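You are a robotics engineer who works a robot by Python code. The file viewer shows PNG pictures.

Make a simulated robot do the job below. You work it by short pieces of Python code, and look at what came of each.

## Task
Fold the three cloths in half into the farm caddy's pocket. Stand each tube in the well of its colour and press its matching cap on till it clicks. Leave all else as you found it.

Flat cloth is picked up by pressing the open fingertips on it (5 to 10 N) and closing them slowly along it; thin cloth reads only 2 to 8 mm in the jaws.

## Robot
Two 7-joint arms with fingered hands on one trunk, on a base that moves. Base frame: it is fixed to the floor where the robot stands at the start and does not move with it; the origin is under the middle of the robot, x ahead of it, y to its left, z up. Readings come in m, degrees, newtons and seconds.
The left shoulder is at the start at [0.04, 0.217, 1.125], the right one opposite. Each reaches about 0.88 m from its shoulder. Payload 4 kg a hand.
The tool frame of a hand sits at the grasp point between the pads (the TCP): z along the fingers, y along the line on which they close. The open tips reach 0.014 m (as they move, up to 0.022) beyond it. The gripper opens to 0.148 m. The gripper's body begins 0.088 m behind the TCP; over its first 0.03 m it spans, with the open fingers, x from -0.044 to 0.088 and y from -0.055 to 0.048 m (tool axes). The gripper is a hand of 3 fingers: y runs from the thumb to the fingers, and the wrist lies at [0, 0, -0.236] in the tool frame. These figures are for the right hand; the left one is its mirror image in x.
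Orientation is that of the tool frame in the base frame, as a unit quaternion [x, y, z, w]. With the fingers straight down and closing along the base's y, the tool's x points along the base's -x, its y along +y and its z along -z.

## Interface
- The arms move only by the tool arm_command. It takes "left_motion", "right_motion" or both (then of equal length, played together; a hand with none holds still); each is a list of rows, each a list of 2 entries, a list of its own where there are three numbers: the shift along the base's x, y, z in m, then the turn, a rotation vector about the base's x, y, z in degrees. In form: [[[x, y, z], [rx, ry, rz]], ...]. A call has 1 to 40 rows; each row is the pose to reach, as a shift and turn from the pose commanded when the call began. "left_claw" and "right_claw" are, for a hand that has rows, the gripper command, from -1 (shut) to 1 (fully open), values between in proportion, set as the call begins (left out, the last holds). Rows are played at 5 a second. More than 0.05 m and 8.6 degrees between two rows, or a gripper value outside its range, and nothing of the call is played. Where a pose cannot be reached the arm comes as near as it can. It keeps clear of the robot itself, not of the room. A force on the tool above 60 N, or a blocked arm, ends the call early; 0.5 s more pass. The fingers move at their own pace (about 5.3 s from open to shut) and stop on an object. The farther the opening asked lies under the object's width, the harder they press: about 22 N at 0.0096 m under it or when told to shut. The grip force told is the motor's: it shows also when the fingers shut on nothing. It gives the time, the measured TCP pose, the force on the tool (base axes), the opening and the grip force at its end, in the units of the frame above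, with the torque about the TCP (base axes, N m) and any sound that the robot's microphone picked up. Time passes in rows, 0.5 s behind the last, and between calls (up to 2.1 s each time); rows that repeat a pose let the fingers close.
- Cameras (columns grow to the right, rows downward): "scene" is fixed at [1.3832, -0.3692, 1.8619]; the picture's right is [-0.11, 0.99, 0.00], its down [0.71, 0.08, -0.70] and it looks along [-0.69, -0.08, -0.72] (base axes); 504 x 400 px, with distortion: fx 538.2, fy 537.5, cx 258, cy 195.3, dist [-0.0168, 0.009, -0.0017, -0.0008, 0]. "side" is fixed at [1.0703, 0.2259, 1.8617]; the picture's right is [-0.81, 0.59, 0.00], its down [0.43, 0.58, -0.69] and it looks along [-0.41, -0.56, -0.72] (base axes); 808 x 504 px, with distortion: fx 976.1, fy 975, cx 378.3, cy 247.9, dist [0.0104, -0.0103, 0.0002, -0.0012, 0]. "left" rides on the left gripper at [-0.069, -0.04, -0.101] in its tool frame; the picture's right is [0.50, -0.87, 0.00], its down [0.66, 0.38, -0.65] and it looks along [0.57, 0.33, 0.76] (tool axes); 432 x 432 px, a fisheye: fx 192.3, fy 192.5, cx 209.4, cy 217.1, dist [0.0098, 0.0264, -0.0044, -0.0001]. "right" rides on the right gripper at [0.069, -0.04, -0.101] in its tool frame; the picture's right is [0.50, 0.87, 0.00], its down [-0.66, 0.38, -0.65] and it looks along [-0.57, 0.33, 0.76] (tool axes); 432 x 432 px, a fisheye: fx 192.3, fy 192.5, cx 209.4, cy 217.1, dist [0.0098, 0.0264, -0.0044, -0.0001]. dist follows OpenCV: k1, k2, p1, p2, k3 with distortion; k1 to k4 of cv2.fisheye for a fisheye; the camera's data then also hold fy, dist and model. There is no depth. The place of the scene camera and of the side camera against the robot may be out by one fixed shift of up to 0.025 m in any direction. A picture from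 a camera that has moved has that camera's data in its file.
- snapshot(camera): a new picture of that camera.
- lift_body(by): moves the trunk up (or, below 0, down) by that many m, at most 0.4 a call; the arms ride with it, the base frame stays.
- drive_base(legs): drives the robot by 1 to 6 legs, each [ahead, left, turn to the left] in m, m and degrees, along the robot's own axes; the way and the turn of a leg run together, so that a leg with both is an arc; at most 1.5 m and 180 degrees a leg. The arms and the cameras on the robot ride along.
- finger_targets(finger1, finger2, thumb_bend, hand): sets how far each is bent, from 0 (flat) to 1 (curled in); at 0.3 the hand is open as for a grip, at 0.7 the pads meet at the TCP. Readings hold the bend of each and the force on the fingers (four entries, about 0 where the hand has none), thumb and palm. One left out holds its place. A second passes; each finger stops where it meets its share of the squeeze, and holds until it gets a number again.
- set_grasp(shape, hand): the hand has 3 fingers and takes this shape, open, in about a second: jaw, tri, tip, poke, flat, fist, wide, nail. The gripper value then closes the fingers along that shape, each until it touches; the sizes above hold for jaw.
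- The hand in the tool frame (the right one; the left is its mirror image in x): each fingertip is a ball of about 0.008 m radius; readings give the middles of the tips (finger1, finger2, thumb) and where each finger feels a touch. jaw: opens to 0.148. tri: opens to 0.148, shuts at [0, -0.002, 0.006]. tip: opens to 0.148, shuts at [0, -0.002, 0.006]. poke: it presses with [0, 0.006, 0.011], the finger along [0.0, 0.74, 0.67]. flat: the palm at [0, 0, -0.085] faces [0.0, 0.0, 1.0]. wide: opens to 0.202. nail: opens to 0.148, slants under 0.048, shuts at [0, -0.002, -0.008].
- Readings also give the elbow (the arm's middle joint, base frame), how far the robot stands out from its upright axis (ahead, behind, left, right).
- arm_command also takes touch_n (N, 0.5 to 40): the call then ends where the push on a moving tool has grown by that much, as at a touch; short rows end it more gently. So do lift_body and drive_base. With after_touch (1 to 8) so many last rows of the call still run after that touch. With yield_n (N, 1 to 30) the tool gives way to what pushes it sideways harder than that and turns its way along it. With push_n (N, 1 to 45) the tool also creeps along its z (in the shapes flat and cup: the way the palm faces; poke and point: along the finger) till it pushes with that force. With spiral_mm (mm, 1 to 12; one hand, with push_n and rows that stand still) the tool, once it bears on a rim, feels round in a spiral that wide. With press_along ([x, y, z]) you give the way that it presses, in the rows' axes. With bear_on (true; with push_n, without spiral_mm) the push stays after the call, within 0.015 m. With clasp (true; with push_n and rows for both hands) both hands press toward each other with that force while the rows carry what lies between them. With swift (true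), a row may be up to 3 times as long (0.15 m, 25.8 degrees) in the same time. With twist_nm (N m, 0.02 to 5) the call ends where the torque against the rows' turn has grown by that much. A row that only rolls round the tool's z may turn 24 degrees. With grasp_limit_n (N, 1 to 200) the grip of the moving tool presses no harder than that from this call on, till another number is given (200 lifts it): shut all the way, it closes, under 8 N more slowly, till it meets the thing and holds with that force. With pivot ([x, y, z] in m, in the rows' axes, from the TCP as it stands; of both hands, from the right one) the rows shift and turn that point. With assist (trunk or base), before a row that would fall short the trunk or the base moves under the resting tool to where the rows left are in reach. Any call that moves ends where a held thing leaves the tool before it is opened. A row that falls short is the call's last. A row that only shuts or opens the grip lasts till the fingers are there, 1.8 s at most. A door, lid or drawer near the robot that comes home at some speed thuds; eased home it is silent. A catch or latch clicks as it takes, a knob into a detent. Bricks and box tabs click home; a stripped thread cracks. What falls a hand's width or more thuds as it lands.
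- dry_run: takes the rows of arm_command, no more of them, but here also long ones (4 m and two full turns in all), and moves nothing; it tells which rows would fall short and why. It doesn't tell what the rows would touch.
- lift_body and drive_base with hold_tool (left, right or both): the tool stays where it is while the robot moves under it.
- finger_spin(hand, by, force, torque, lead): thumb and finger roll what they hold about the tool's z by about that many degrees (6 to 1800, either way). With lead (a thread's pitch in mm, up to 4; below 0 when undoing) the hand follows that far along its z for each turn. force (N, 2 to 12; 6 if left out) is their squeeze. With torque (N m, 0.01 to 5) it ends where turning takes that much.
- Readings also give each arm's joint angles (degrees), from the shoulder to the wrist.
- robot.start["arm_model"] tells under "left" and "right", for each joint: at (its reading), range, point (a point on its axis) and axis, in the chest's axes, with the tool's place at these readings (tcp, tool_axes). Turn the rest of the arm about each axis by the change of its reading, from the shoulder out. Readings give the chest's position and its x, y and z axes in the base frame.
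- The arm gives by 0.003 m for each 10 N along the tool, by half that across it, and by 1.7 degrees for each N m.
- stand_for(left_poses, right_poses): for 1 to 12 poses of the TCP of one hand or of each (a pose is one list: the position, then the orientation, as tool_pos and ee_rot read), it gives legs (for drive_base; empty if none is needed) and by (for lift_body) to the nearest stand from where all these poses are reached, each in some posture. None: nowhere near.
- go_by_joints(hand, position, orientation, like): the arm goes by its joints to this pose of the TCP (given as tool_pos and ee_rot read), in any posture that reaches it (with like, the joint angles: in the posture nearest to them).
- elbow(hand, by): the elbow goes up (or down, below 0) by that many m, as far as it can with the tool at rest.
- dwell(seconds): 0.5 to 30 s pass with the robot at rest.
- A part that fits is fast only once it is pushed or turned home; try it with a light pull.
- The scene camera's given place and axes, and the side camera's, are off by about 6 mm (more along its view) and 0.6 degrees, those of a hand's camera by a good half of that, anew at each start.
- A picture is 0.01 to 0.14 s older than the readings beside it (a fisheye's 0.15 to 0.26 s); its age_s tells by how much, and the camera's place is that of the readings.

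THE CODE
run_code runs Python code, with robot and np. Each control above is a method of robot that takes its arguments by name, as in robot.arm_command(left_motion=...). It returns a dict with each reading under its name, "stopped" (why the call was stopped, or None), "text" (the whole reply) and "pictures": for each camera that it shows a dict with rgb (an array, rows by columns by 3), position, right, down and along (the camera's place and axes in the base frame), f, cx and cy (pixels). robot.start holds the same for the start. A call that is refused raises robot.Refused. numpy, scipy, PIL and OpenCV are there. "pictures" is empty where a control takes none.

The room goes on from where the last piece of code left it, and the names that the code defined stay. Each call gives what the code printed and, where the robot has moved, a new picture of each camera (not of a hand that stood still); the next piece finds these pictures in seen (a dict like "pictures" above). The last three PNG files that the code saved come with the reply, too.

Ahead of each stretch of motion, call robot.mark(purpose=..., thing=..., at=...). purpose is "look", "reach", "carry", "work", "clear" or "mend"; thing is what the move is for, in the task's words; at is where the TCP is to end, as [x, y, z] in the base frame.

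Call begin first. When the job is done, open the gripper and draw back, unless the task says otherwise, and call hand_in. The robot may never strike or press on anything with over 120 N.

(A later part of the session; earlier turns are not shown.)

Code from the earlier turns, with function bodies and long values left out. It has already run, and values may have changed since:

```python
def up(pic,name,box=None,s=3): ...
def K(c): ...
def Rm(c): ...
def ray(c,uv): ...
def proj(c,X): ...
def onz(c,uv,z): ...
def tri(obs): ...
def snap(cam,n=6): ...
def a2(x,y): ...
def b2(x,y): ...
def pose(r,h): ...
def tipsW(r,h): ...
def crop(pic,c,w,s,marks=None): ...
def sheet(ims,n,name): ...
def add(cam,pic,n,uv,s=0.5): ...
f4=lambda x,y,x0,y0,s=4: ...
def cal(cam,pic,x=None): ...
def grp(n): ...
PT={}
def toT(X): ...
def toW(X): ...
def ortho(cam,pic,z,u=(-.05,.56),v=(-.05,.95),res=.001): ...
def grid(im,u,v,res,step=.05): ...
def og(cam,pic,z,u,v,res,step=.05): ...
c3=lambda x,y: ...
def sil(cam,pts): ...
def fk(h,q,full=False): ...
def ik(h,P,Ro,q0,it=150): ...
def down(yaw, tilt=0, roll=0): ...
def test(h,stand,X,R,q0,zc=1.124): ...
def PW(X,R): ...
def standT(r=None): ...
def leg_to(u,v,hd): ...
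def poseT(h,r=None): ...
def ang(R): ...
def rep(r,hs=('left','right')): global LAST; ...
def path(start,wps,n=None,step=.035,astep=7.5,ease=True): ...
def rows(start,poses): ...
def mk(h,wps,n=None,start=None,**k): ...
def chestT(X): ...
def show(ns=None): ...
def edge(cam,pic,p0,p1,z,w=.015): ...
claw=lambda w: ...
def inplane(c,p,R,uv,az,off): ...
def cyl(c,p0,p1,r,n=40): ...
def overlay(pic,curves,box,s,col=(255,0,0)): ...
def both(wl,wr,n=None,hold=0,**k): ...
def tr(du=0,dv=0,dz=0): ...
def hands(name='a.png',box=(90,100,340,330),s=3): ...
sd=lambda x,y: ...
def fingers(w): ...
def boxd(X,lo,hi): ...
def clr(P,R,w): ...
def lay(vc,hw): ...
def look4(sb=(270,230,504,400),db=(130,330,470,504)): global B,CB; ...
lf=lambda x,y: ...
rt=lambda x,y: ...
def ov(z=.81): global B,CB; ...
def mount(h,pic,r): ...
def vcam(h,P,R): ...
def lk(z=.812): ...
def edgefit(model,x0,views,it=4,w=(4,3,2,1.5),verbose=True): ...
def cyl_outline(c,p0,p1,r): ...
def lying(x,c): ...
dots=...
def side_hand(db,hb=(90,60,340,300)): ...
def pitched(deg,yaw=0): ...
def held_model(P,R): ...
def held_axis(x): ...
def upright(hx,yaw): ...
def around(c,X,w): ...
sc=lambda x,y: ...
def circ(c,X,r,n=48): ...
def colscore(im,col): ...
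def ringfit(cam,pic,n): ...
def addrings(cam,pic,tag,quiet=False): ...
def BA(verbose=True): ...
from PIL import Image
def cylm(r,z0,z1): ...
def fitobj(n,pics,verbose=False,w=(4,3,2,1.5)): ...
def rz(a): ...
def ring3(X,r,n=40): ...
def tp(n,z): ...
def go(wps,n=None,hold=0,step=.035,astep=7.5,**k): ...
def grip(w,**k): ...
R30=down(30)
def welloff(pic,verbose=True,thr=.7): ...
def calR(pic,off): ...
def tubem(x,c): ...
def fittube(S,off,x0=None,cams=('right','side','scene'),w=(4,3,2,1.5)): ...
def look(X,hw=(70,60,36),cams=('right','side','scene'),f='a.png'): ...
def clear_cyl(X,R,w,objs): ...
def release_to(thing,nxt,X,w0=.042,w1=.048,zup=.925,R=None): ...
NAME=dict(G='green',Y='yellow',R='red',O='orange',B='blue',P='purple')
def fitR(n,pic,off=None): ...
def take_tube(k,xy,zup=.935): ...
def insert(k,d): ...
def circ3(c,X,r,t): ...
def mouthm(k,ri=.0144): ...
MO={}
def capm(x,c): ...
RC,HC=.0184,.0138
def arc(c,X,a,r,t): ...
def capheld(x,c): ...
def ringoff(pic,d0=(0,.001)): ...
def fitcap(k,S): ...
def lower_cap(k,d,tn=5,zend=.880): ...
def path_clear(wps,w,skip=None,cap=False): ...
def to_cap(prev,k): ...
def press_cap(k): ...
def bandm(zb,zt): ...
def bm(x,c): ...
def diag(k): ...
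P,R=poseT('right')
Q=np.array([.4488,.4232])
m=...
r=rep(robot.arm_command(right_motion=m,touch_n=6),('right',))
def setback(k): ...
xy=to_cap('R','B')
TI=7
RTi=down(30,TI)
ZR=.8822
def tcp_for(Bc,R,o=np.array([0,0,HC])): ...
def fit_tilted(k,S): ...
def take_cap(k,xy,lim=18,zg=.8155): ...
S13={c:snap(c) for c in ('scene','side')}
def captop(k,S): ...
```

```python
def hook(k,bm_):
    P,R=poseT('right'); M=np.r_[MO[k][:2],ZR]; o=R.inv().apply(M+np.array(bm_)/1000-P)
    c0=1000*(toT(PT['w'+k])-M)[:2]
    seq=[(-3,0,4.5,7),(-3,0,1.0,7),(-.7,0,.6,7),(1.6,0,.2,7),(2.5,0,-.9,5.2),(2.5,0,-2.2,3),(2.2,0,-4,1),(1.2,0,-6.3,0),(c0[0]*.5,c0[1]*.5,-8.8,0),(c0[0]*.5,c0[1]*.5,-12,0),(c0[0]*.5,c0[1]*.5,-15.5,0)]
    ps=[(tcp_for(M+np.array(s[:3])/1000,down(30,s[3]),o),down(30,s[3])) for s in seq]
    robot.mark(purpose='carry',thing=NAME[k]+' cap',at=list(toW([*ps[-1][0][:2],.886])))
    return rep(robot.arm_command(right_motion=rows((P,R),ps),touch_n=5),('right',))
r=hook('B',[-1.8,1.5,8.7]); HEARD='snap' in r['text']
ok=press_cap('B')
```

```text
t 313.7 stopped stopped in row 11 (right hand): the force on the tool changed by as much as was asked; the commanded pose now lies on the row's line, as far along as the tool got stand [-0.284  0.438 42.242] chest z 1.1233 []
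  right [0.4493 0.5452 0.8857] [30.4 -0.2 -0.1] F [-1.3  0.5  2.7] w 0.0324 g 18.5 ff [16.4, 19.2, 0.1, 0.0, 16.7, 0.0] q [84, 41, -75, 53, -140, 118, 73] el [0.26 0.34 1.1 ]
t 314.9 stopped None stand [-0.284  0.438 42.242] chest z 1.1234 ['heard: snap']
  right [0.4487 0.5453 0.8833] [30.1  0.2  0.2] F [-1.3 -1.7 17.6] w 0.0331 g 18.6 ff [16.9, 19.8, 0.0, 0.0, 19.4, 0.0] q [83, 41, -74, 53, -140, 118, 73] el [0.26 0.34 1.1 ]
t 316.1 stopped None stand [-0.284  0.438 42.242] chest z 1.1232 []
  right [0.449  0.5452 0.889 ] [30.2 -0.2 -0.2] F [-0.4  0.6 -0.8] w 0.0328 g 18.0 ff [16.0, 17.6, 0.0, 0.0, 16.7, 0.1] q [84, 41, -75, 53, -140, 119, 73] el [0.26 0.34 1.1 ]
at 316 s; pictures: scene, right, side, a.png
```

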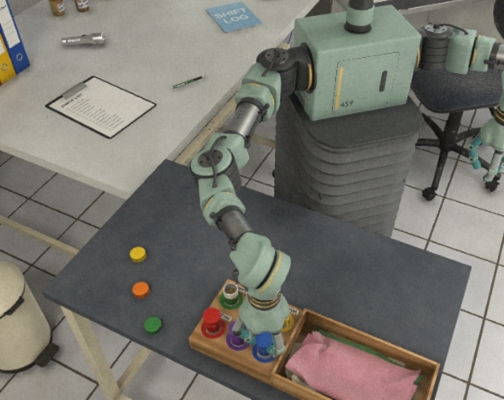

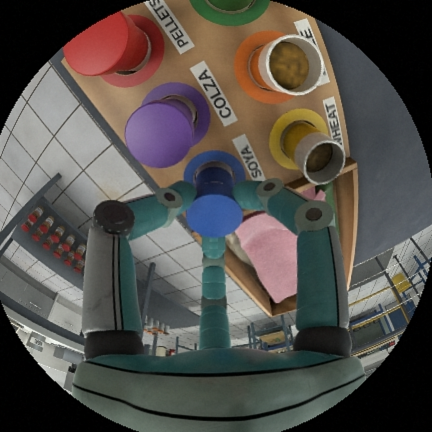

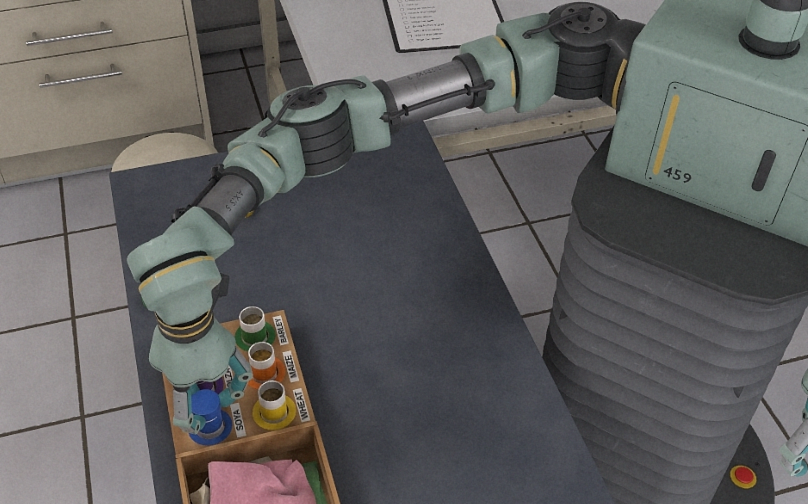

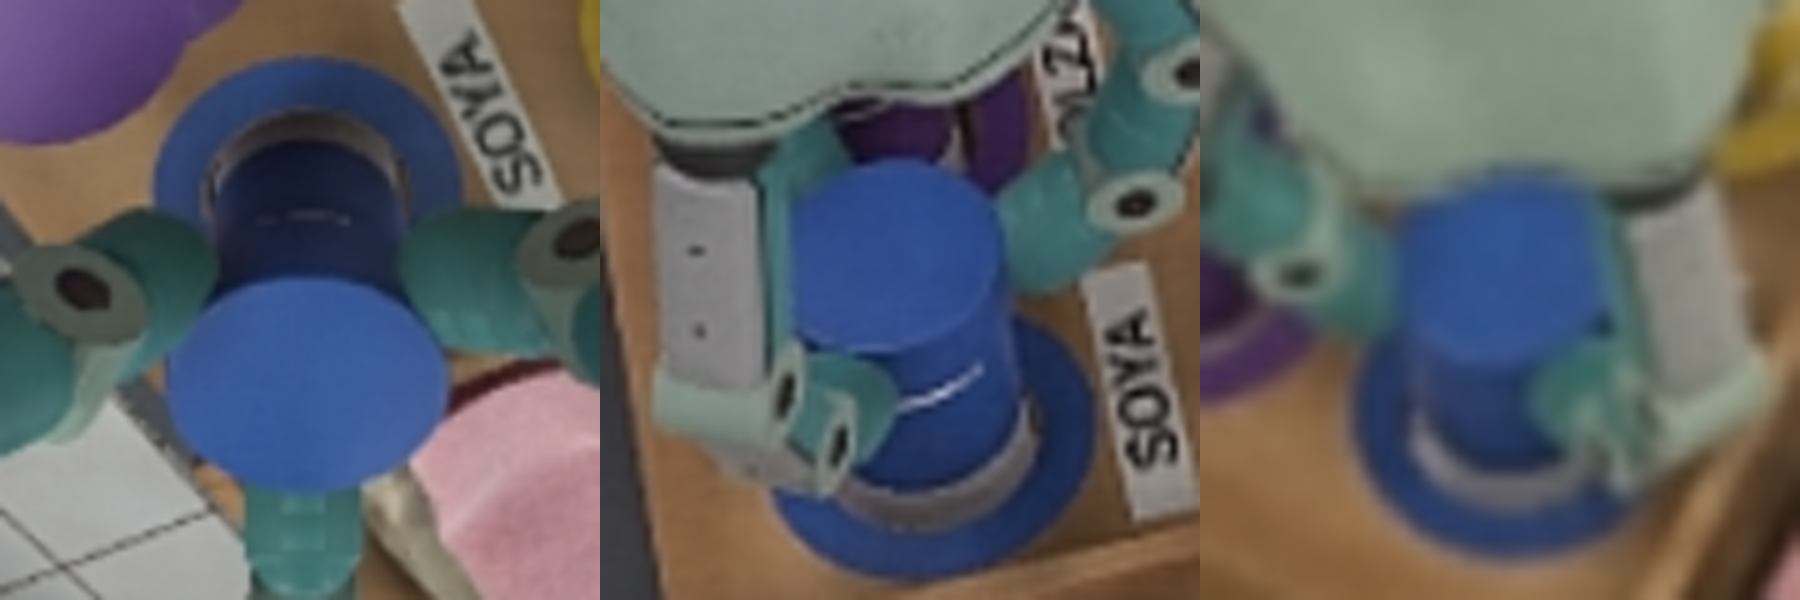

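```python
setback('B'); xy=to_cap('B','G')
```

```text
t 316.8 stopped None stand [-0.284  0.438 42.242] chest z 1.1233 []
  right [0.449  0.5448 0.8845] [30.2 -0.2 -0.2] F [-0.1  1.5  0.6] w 0.0328 g 17.8 ff [15.9, 18.0, 0.0, 0.1, 16.5, 0.1] q [84, 42, -75, 53, -140, 118, 73] el [0.26 0.34 1.1 ]
t 318.1 stopped None stand [-0.284  0.438 42.242] chest z 1.1233 []
  right [0.4489 0.5449 0.8843] [30.2 -0.2 -0.2] F [-0.2  1.4  0.6] w 0.0484 g 0.1 ff [0.0, 0.0, 0.0, 0.0, 0.0, 0.1] q [84, 41, -75, 53, -140, 118, 73] el [0.26 0.34 1.1 ]
clear 0.0078
t 321.0 stopped None stand [-0.284  0.438 42.242] chest z 1.1233 []
  right [0.4886 0.2868 0.8448] [30.1 -0.2 -0.1] F [-0.1  1.   0.5] w 0.053 g 0.1 ff [0.1, 0.0, 0.0, 0.0, 0.0, 0.0] q [76, 68, -75, 57, -130, 108, 56] el [0.23 0.17 1.09]
fit n 46 med 0.27
G seen - map [ 0.2 -1.3]
at 321 s; pictures: scene, right, side, b.png
```

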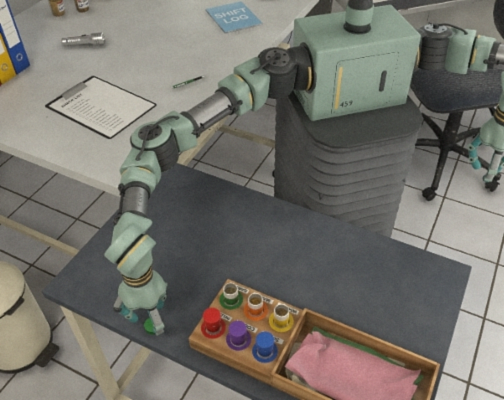

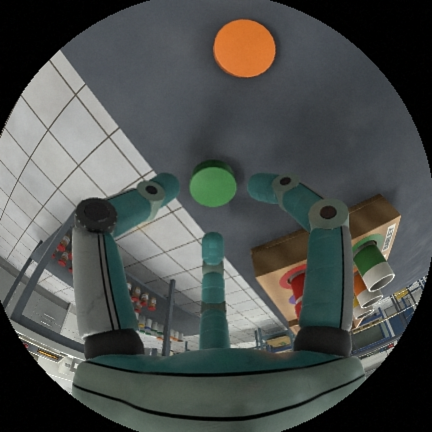

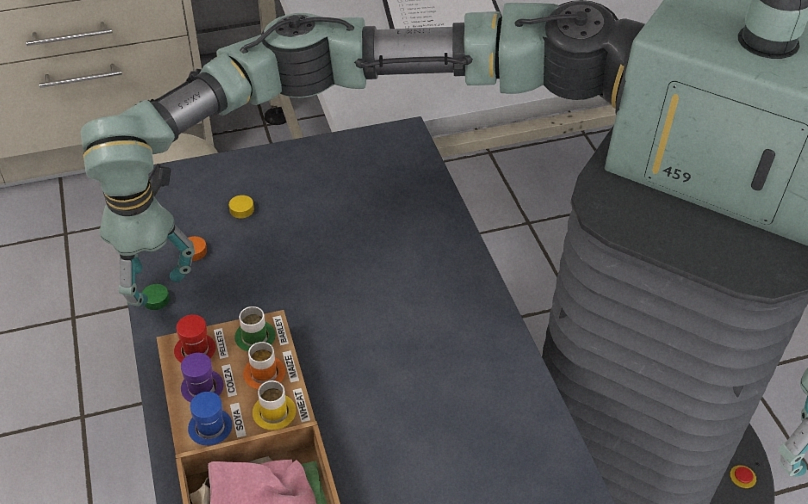

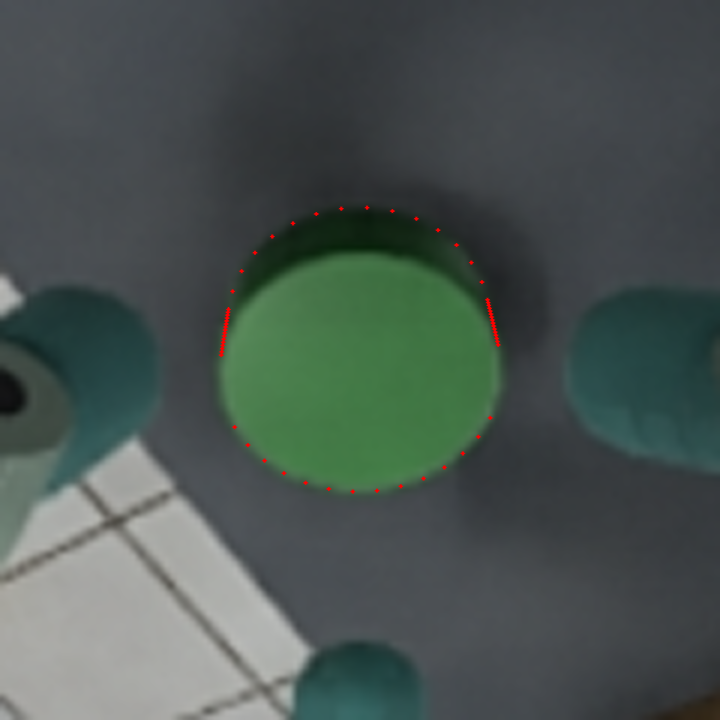

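```python
Bc=take_cap('G',xy,zg=.8158)
```

```text
t 322.1 stopped None stand [-0.284  0.438 42.242] chest z 1.1233 []
  right [0.4886 0.2879 0.8163] [29.8  0.2  0.1] F [-0.3  0.5  1.1] w 0.053 g 0.0 ff [0.1, 0.1, 0.0, 0.0, 0.0, 0.1] q [72, 68, -73, 56, -128, 103, 59] el [0.23 0.17 1.08]
t 323.5 stopped None stand [-0.284  0.438 42.242] chest z 1.1233 []
  right [0.4886 0.2881 0.816 ] [29.8  0.2  0.1] F [-0.4  0.5  0.5] w 0.0335 g 18.2 ff [16.7, 17.8, 0.1, 0.0, 15.9, 0.1] q [71, 68, -73, 56, -128, 103, 59] el [0.23 0.17 1.08]
[[0.0201, 0.0105, 0.0054], [-0.0208, 0.012, 0.0059], [0.0005, -0.0234, 0.004]]
clear 0.0165
t 326.0 stopped None stand [-0.284  0.438 42.242] chest z 1.1233 []
  right [0.3644 0.4247 0.9043] [29.8  7.2  0.1] F [ 0.2 -0.3  1.2] w 0.0335 g 18.5 ff [16.4, 18.0, 0.0, 0.0, 16.0, 0.0] q [78, 69, -71, 102, -140, 119, 94] el [0.23 0.16 1.1 ]
[[0.0201, 0.0105, 0.0054], [-0.0208, 0.012, 0.0059], [0.0005, -0.0234, 0.004]]
off [-0.8  1.8  0. ]
('side',) cap-TCP [1.2 2.5]
('scene',) cap-TCP [3.9 2.8]
('right',) cap-TCP [ 1. -1.]
('right', 'side', 'scene') cap-TCP [ 1.7 -0.4]
fit n 83 med 0.21
free: cap-TCP [ 2.   0.2 -1.5] tilt [-3.8  0.8]
bottom-mouth [-1.8 -0.5  8.4]
at 326 s; pictures: scene, right, side, a.png
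```

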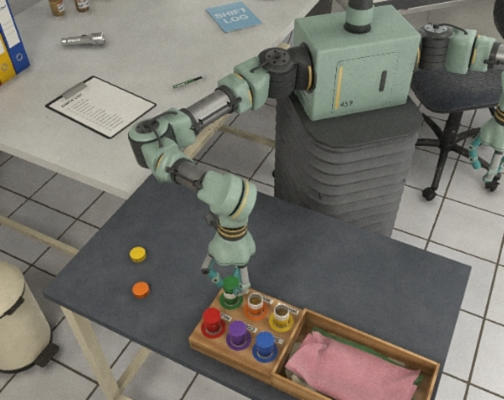

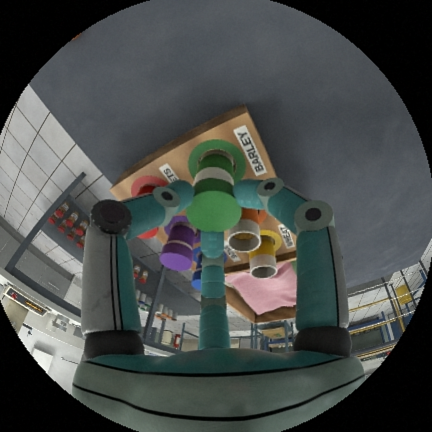

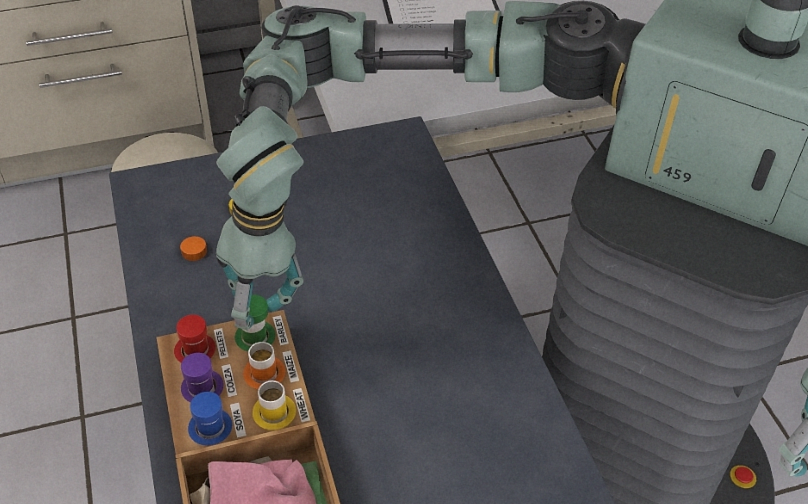

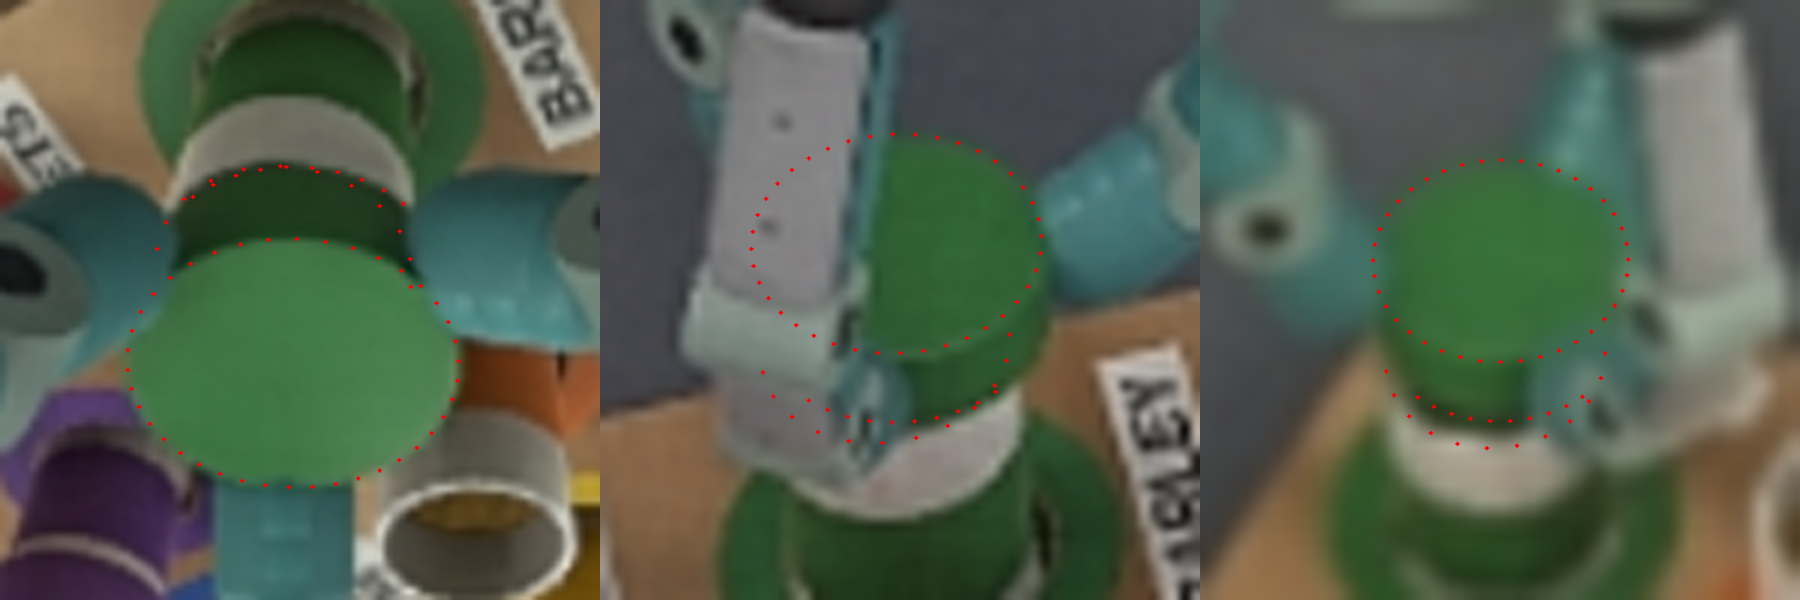

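```python
def hook(k,bm_,add=0.):
    P,R=poseT('right'); M=np.r_[MO[k][:2],ZR]; o=R.inv().apply(M+np.array(bm_)/1000-P)
    c0=1000*(toT(PT['w'+k])-M)[:2]
    seq=[(-3,0,4.5,7+add),(-3,0,1.0,7+add),(-.7,0,.6,7+add),(1.6,0,.2,7+add),(2.5,0,-.9,5.2+add),(2.5,0,-2.2,3+add*.7),(2.2,0,-4,1+add*.4),(1.2,0,-6.3,0),(c0[0]*.5,c0[1]*.5,-8.8,0),(c0[0]*.5,c0[1]*.5,-12,0),(c0[0]*.5,c0[1]*.5,-15.5,0)]
    ps=[(tcp_for(M+np.array(s[:3])/1000,down(30,s[3]),o),down(30,s[3])) for s in seq]
    robot.mark(purpose='carry',thing=NAME[k]+' cap',at=list(toW([*ps[-1][0][:2],.886])))
    return rep(robot.arm_command(right_motion=rows((P,R),ps),touch_n=5),('right',))
r=hook('G',[-2.2,.4,7.3],add=1.5); HEARD='snap' in r['text']
ok=press_cap('G')
```

```text
t 329.1 stopped stopped in row 11 (right hand): the force on the tool changed by as much as was asked; the commanded pose now lies on the row's line, as far along as the tool got stand [-0.284  0.438 42.242] chest z 1.1233 []
  right [0.3687 0.4243 0.8858] [30.1 -0.4 -0. ] F [-0.9  0.5  3.8] w 0.0347 g 18.2 ff [16.6, 19.1, 0.0, 0.0, 14.8, 0.0] q [77, 67, -72, 93, -135, 119, 87] el [0.23 0.18 1.1 ]
t 330.3 stopped None stand [-0.284  0.438 42.242] chest z 1.1234 ['heard: snap']
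  right [0.3683 0.4247 0.883 ] [30.   0.1  0.3] F [-0.2 -2.  18.4] w 0.0363 g 17.9 ff [17.8, 19.5, 0.0, 0.0, 17.1, 0.0] q [76, 67, -71, 93, -135, 118, 88] el [0.23 0.18 1.09]
t 331.4 stopped None stand [-0.284  0.438 42.242] chest z 1.1232 []
  right [0.368  0.4238 0.8901] [30.1 -0.3  0. ] F [ 0.3  1.  -0.3] w 0.0359 g 18.0 ff [16.6, 17.9, 0.0, 0.0, 15.3, 0.1] q [78, 67, -72, 94, -135, 120, 87] el [0.23 0.18 1.1 ]
at 331 s; pictures: scene, right, side, a.png
```

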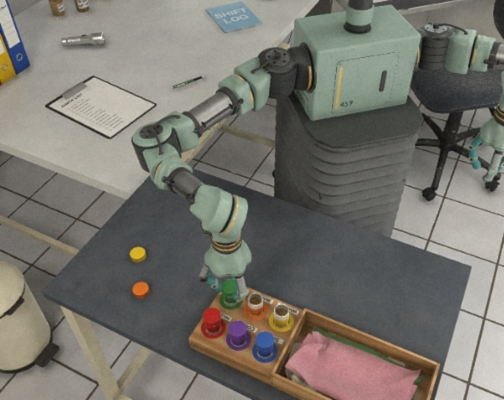

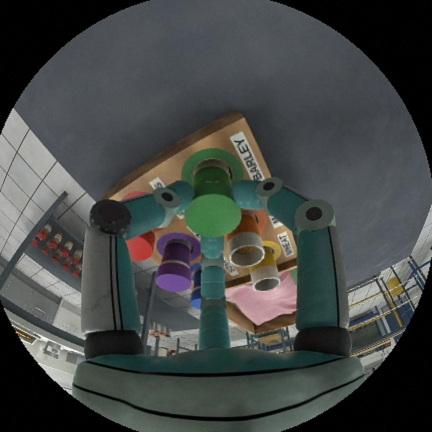

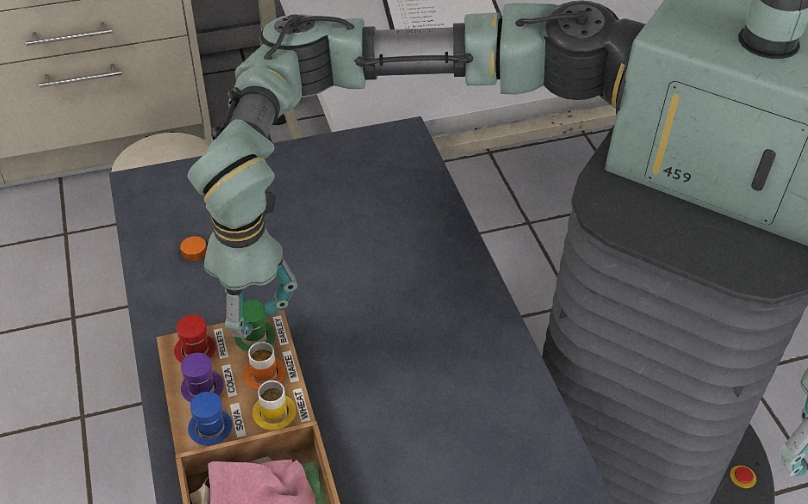

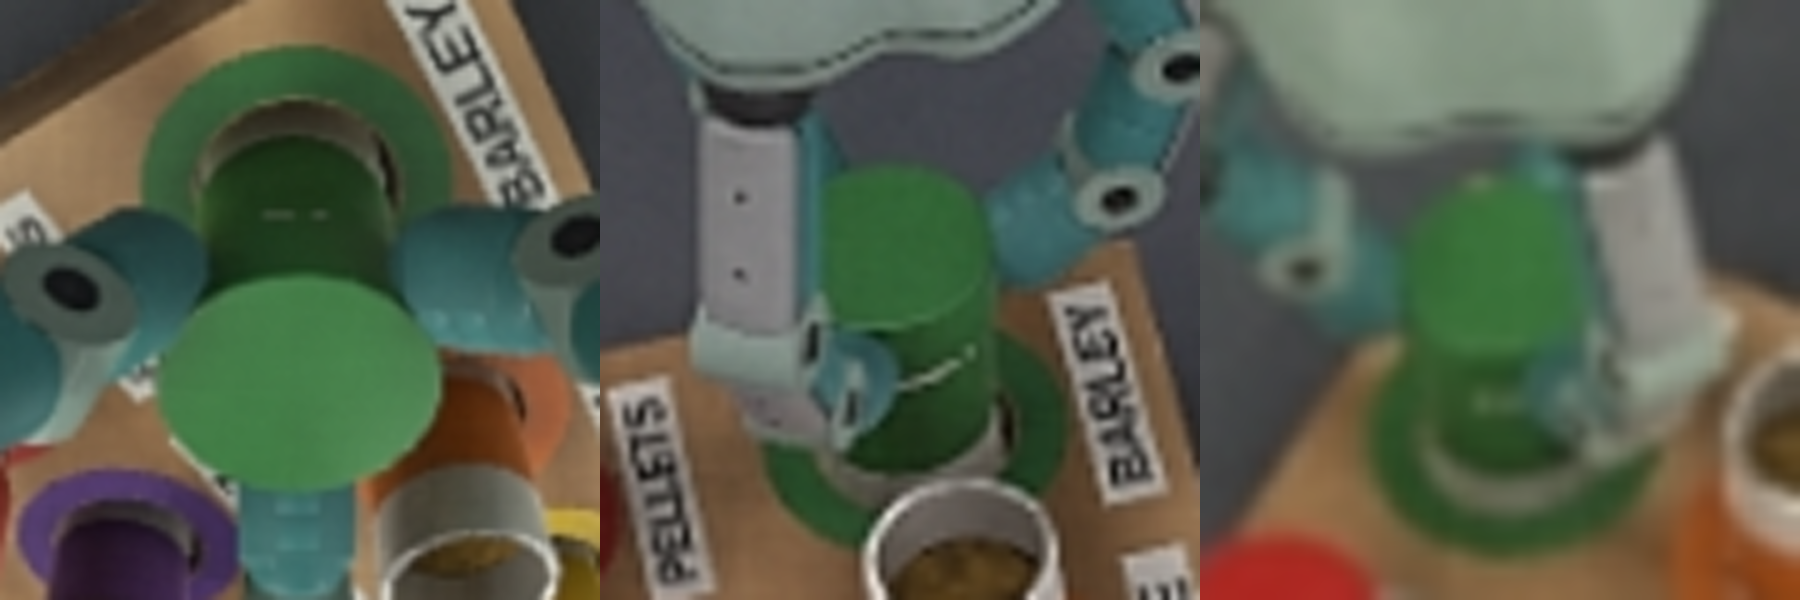

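```python
setback('G'); xy=to_cap('G','O')
```

```text
t 332.2 stopped None stand [-0.284  0.438 42.242] chest z 1.1233 []
  right [0.3685 0.4238 0.8842] [30.1 -0.3  0. ] F [0.3 0.9 0.3] w 0.0359 g 18.0 ff [16.6, 17.8, 0.1, 0.0, 15.4, 0.1] q [77, 67, -72, 94, -135, 119, 88] el [0.23 0.18 1.1 ]
t 333.3 stopped None stand [-0.284  0.438 42.242] chest z 1.1233 []
  right [0.3684 0.424  0.8844] [30.1 -0.3  0. ] F [0.2 0.4 0.6] w 0.0464 g 0.0 ff [0.1, 0.0, 0.0, 0.0, 0.1, 0.0] q [77, 67, -72, 94, -135, 119, 88] el [0.23 0.18 1.09]
clear 0.0065
t 335.7 stopped None stand [-0.284  0.438 42.242] chest z 1.1233 []
  right [0.4226 0.2081 0.8454] [29.7  0.2 -0.2] F [-0.7  0.4  1. ] w 0.0515 g 0.0 ff [0.0, 0.0, 0.1, 0.0, 0.1, 0.1] q [69, 86, -75, 79, -122, 101, 64] el [0.18 0.07 1.11]
fit n 56 med 0.47
O seen - map [ 0.  -3.7]
at 336 s; pictures: scene, right, side, b.png
```

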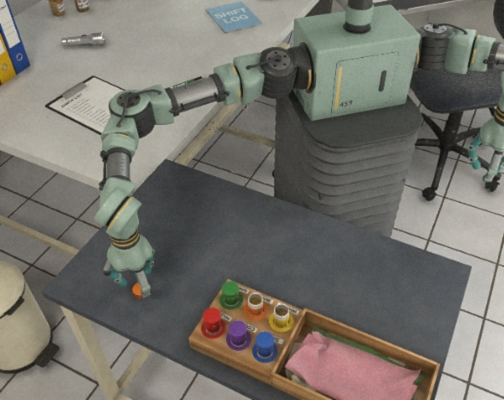

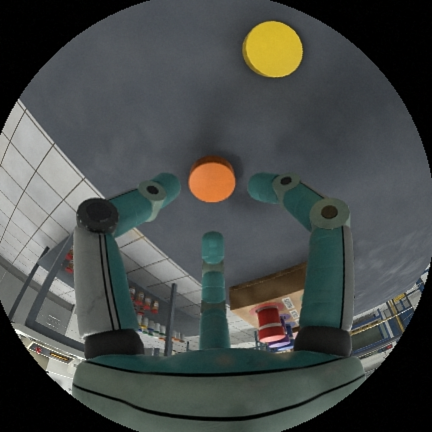

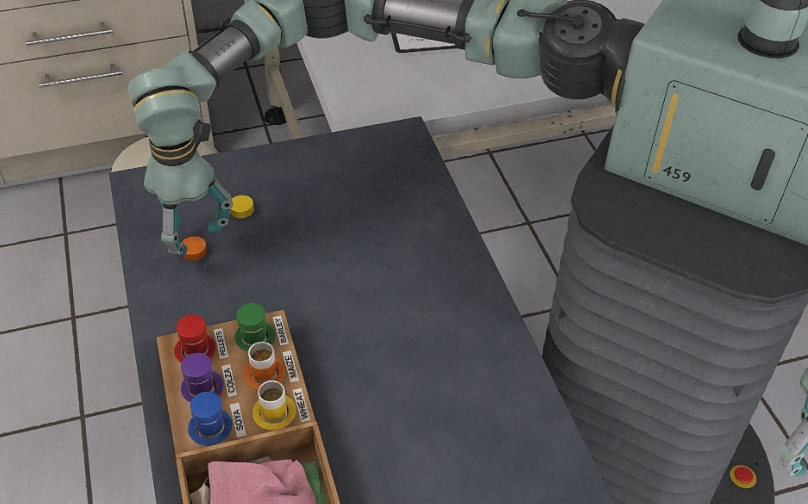

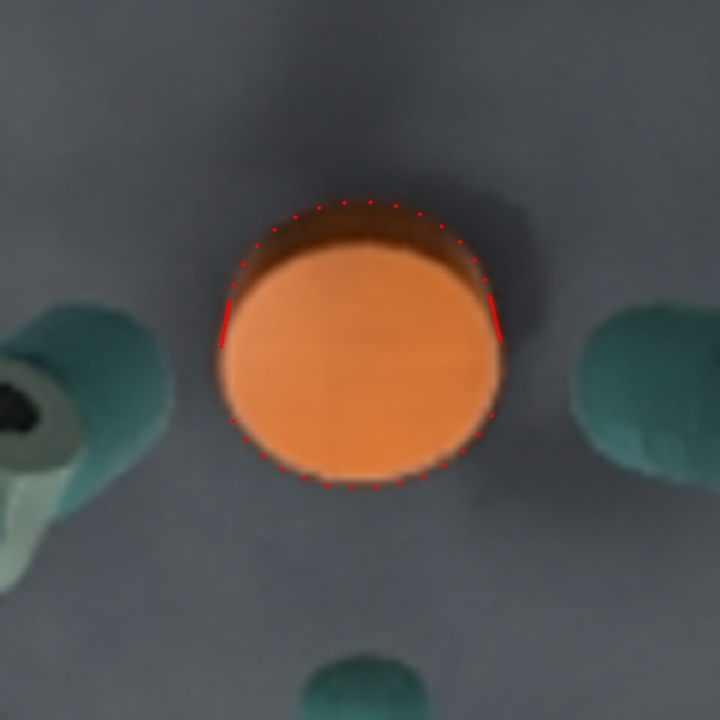

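```python
Bc=take_cap('O',xy,zg=.8156)
```

```text
t 336.7 stopped None stand [-0.284  0.438 42.242] chest z 1.1233 []
  right [0.4215 0.2057 0.8155] [30.1  0.2 -0.1] F [-0.4  0.9  1.8] w 0.0515 g 0.1 ff [0.0, 0.5, 0.1, 0.1, 0.1, 0.0] q [65, 86, -76, 78, -118, 94, 66] el [0.18 0.07 1.11]
t 337.8 stopped None stand [-0.284  0.438 42.242] chest z 1.1233 []
  right [0.4218 0.2057 0.8148] [30.1  0.  -0.1] F [-0.2  1.1  1.1] w 0.0331 g 17.8 ff [16.8, 15.7, 0.0, 0.1, 15.4, 0.0] q [65, 86, -76, 78, -118, 94, 66] el [0.18 0.07 1.11]
[[0.0209, 0.0123, 0.0048], [-0.0195, 0.0111, 0.0058], [-0.0001, -0.0218, 0.0046]]
clear 0.0157
t 340.8 stopped None stand [-0.284  0.438 42.242] chest z 1.1231 []
  right [0.3639 0.4861 0.9047] [29.9  6.8  0.1] F [-0.1  0.1  0.2] w 0.0335 g 17.5 ff [17.6, 16.5, 0.0, 0.0, 14.3, 0.0] q [80, 60, -72, 97, -142, 121, 96] el [0.25 0.22 1.1 ]
[[0.0209, 0.0123, 0.0048], [-0.0194, 0.0109, 0.005], [-0.0001, -0.0218, 0.0046]]
off [-0.4  4.2  0. ]
('side',) cap-TCP [-2.4 -0.8]
('scene',) cap-TCP [-1.1 -0.2]
('right',) cap-TCP [-0.7 -2.7]
('right', 'side', 'scene') cap-TCP [-0.9 -1.6]
fit n 99 med 0.26
free: cap-TCP [-0.9 -1.6 -0.1] tilt [-5.8  2.9]
bottom-mouth [-4.9 -0.9  8.8]
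at 341 s; pictures: scene, right, side, a.png
```

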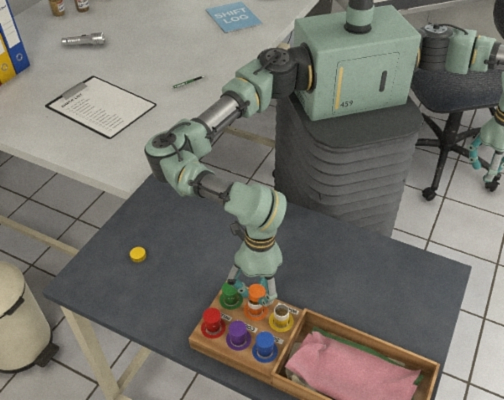

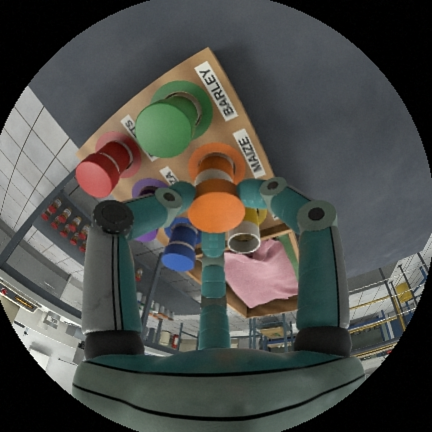

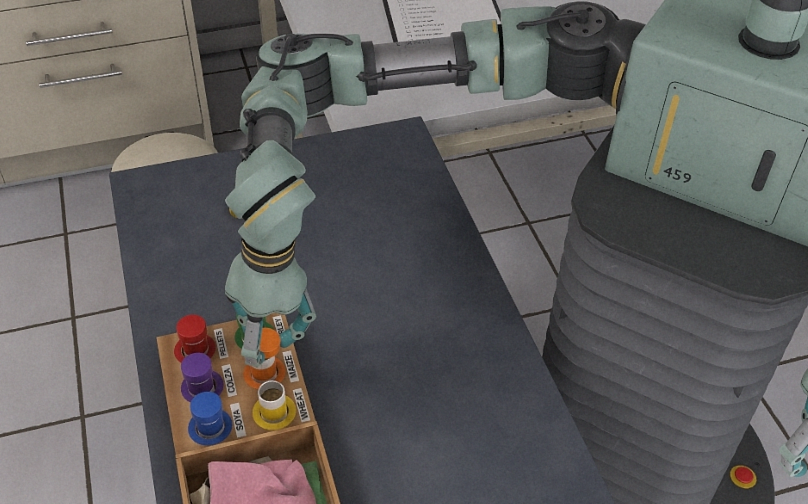

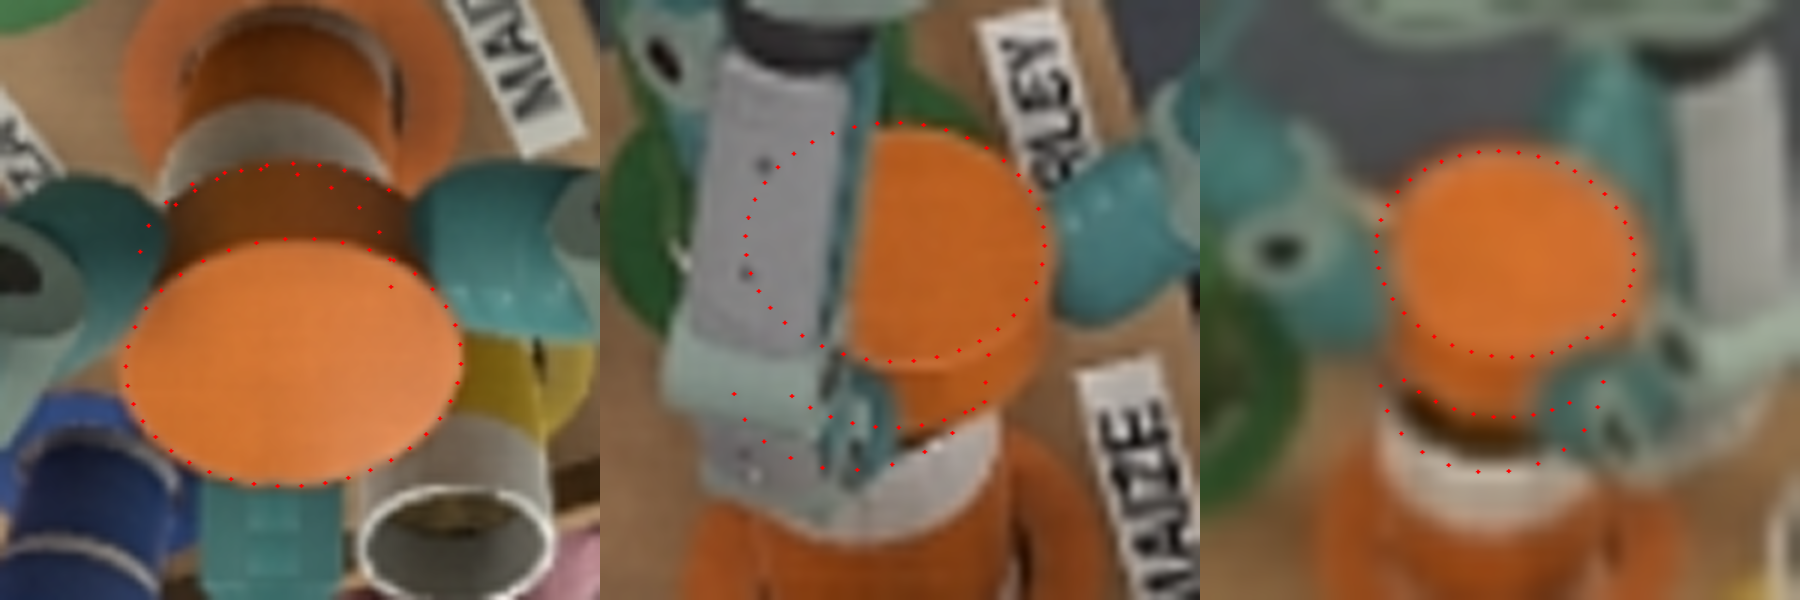

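```python
def fit2(k,S,off0=(0,.0015)):
    """joint fit: hand-camera offset from the tube's own band and ring, then the cap"""
    c0=cal('right',S['right']); W=toT(PT['w'+k]); up_=np.array([0,0,1.])
    def m(x,c):
        d=np.r_[x[:2],0]
        o=[arc(c,W+d,up_,.027,np.linspace(-1.6,1.6,24)),arc(c,np.r_[MO[k][:2],.8667]+d,up_,.016,np.linspace(-1.1,1.1,16))]
        return np.vstack([a for a,b in o]),np.vstack([b for a,b in o])
    off=np.r_[edgefit(m,off0,[(c0,S['right'],1)],w=(2.5,2,1.5,1.2)),0]; print('off',(1000*off).round(1))
    Image.fromarray(dots(S['right'],m(off,c0)[0],around(c0,W+[0,0,.01],50),8)).save('b.png')
    P,R=poseT('right'); a=-R.apply([0,0,1]); t=[a[0]/a[2]/10,a[1]/a[2]/10]
    V={c:((calR(S[c],off) if c=='right' else cal(c,S[c])),S[c],1 if c=='right' else .6) for c in S}
    y=edgefit(capheld,np.r_[P+[0,0,.0005],t],list(V.values()),w=(3.5,2.5,1.5,1.5)); a=np.r_[y[3:]*10,1]; a/=np.linalg.norm(a)
    print('cap-TCP',(1000*(y[:3]-P)).round(1),'tilt',np.degrees(y[3:]*10).round(1))
    Image.fromarray(np.hstack([dots(S[c],capheld(y,V[c][0])[0],around(V[c][0],y[:3]-[0,0,.012],hw),600//(2*hw)) for c,hw in (('right',50),('side',30),('scene',20))])).save('a.png')
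    b=1000*(y[:3]-HC*a-np.r_[MO[k][:2],ZR]); print('bottom-mouth',b.round(1)); return b
S14={c:snap(c) for c in ('scene','side','right')}
b=fit2('O',S14)
```

```text
fit n 37 med 0.25
off [-0.5  4.   0. ]
fit n 97 med 0.24
cap-TCP [-0.8 -1.5 -0.1] tilt [-6.2  2.9]
bottom-mouth [-4.9 -1.5  8.7]
at 341 s; pictures: b.png, a.png
```

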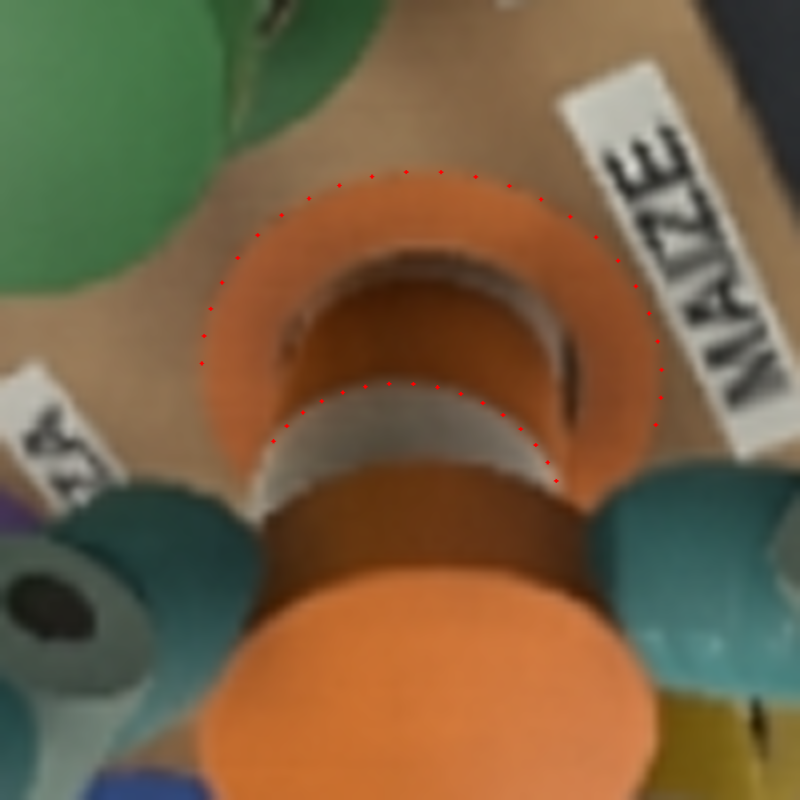

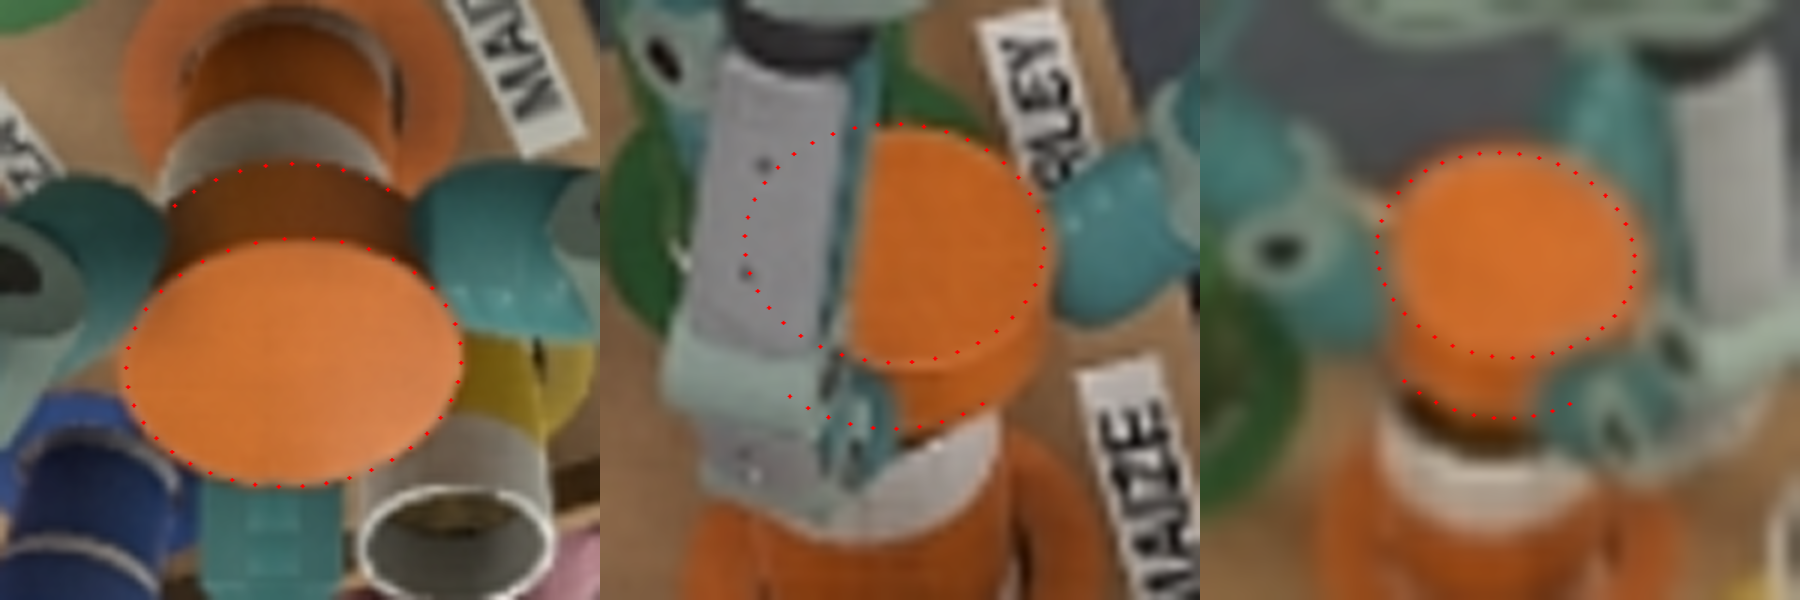

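```python
r=hook('O',[-5.0,-.5,8.9],add=.7); HEARD='snap' in r['text']
ok=press_cap('O')
```

```text
t 343.7 stopped stopped in row 11 (right hand): the force on the tool changed by as much as was asked; the commanded pose now lies on the row's line, as far along as the tool got stand [-0.284  0.438 42.242] chest z 1.1231 ['heard: snap']
  right [0.371  0.4873 0.8854] [30.1  0.1  0. ] F [-0.   1.5  0.4] w 0.0335 g 18.1 ff [18.8, 18.2, 0.1, 0.1, 13.5, 0.1] q [79, 58, -73, 88, -138, 120, 90] el [0.25 0.23 1.09]
t 344.8 stopped None stand [-0.284  0.438 42.242] chest z 1.1232 []
  right [0.3705 0.4866 0.8835] [29.9  0.4  0.2] F [ 0.3 -1.5 18. ] w 0.0347 g 17.8 ff [19.8, 17.9, 0.0, 0.0, 15.9, 0.1] q [78, 58, -72, 88, -138, 120, 90] el [0.25 0.23 1.09]
t 345.9 stopped None stand [-0.284  0.438 42.242] chest z 1.1231 []
  right [0.3704 0.4863 0.8896] [30.1  0.2 -0.1] F [-0.3  1.3 -0.7] w 0.0355 g 18.1 ff [18.7, 15.8, 0.0, 0.0, 15.8, 0.0] q [80, 58, -73, 88, -138, 121, 90] el [0.25 0.23 1.09]
at 346 s; pictures: scene, right, side, a.png
```

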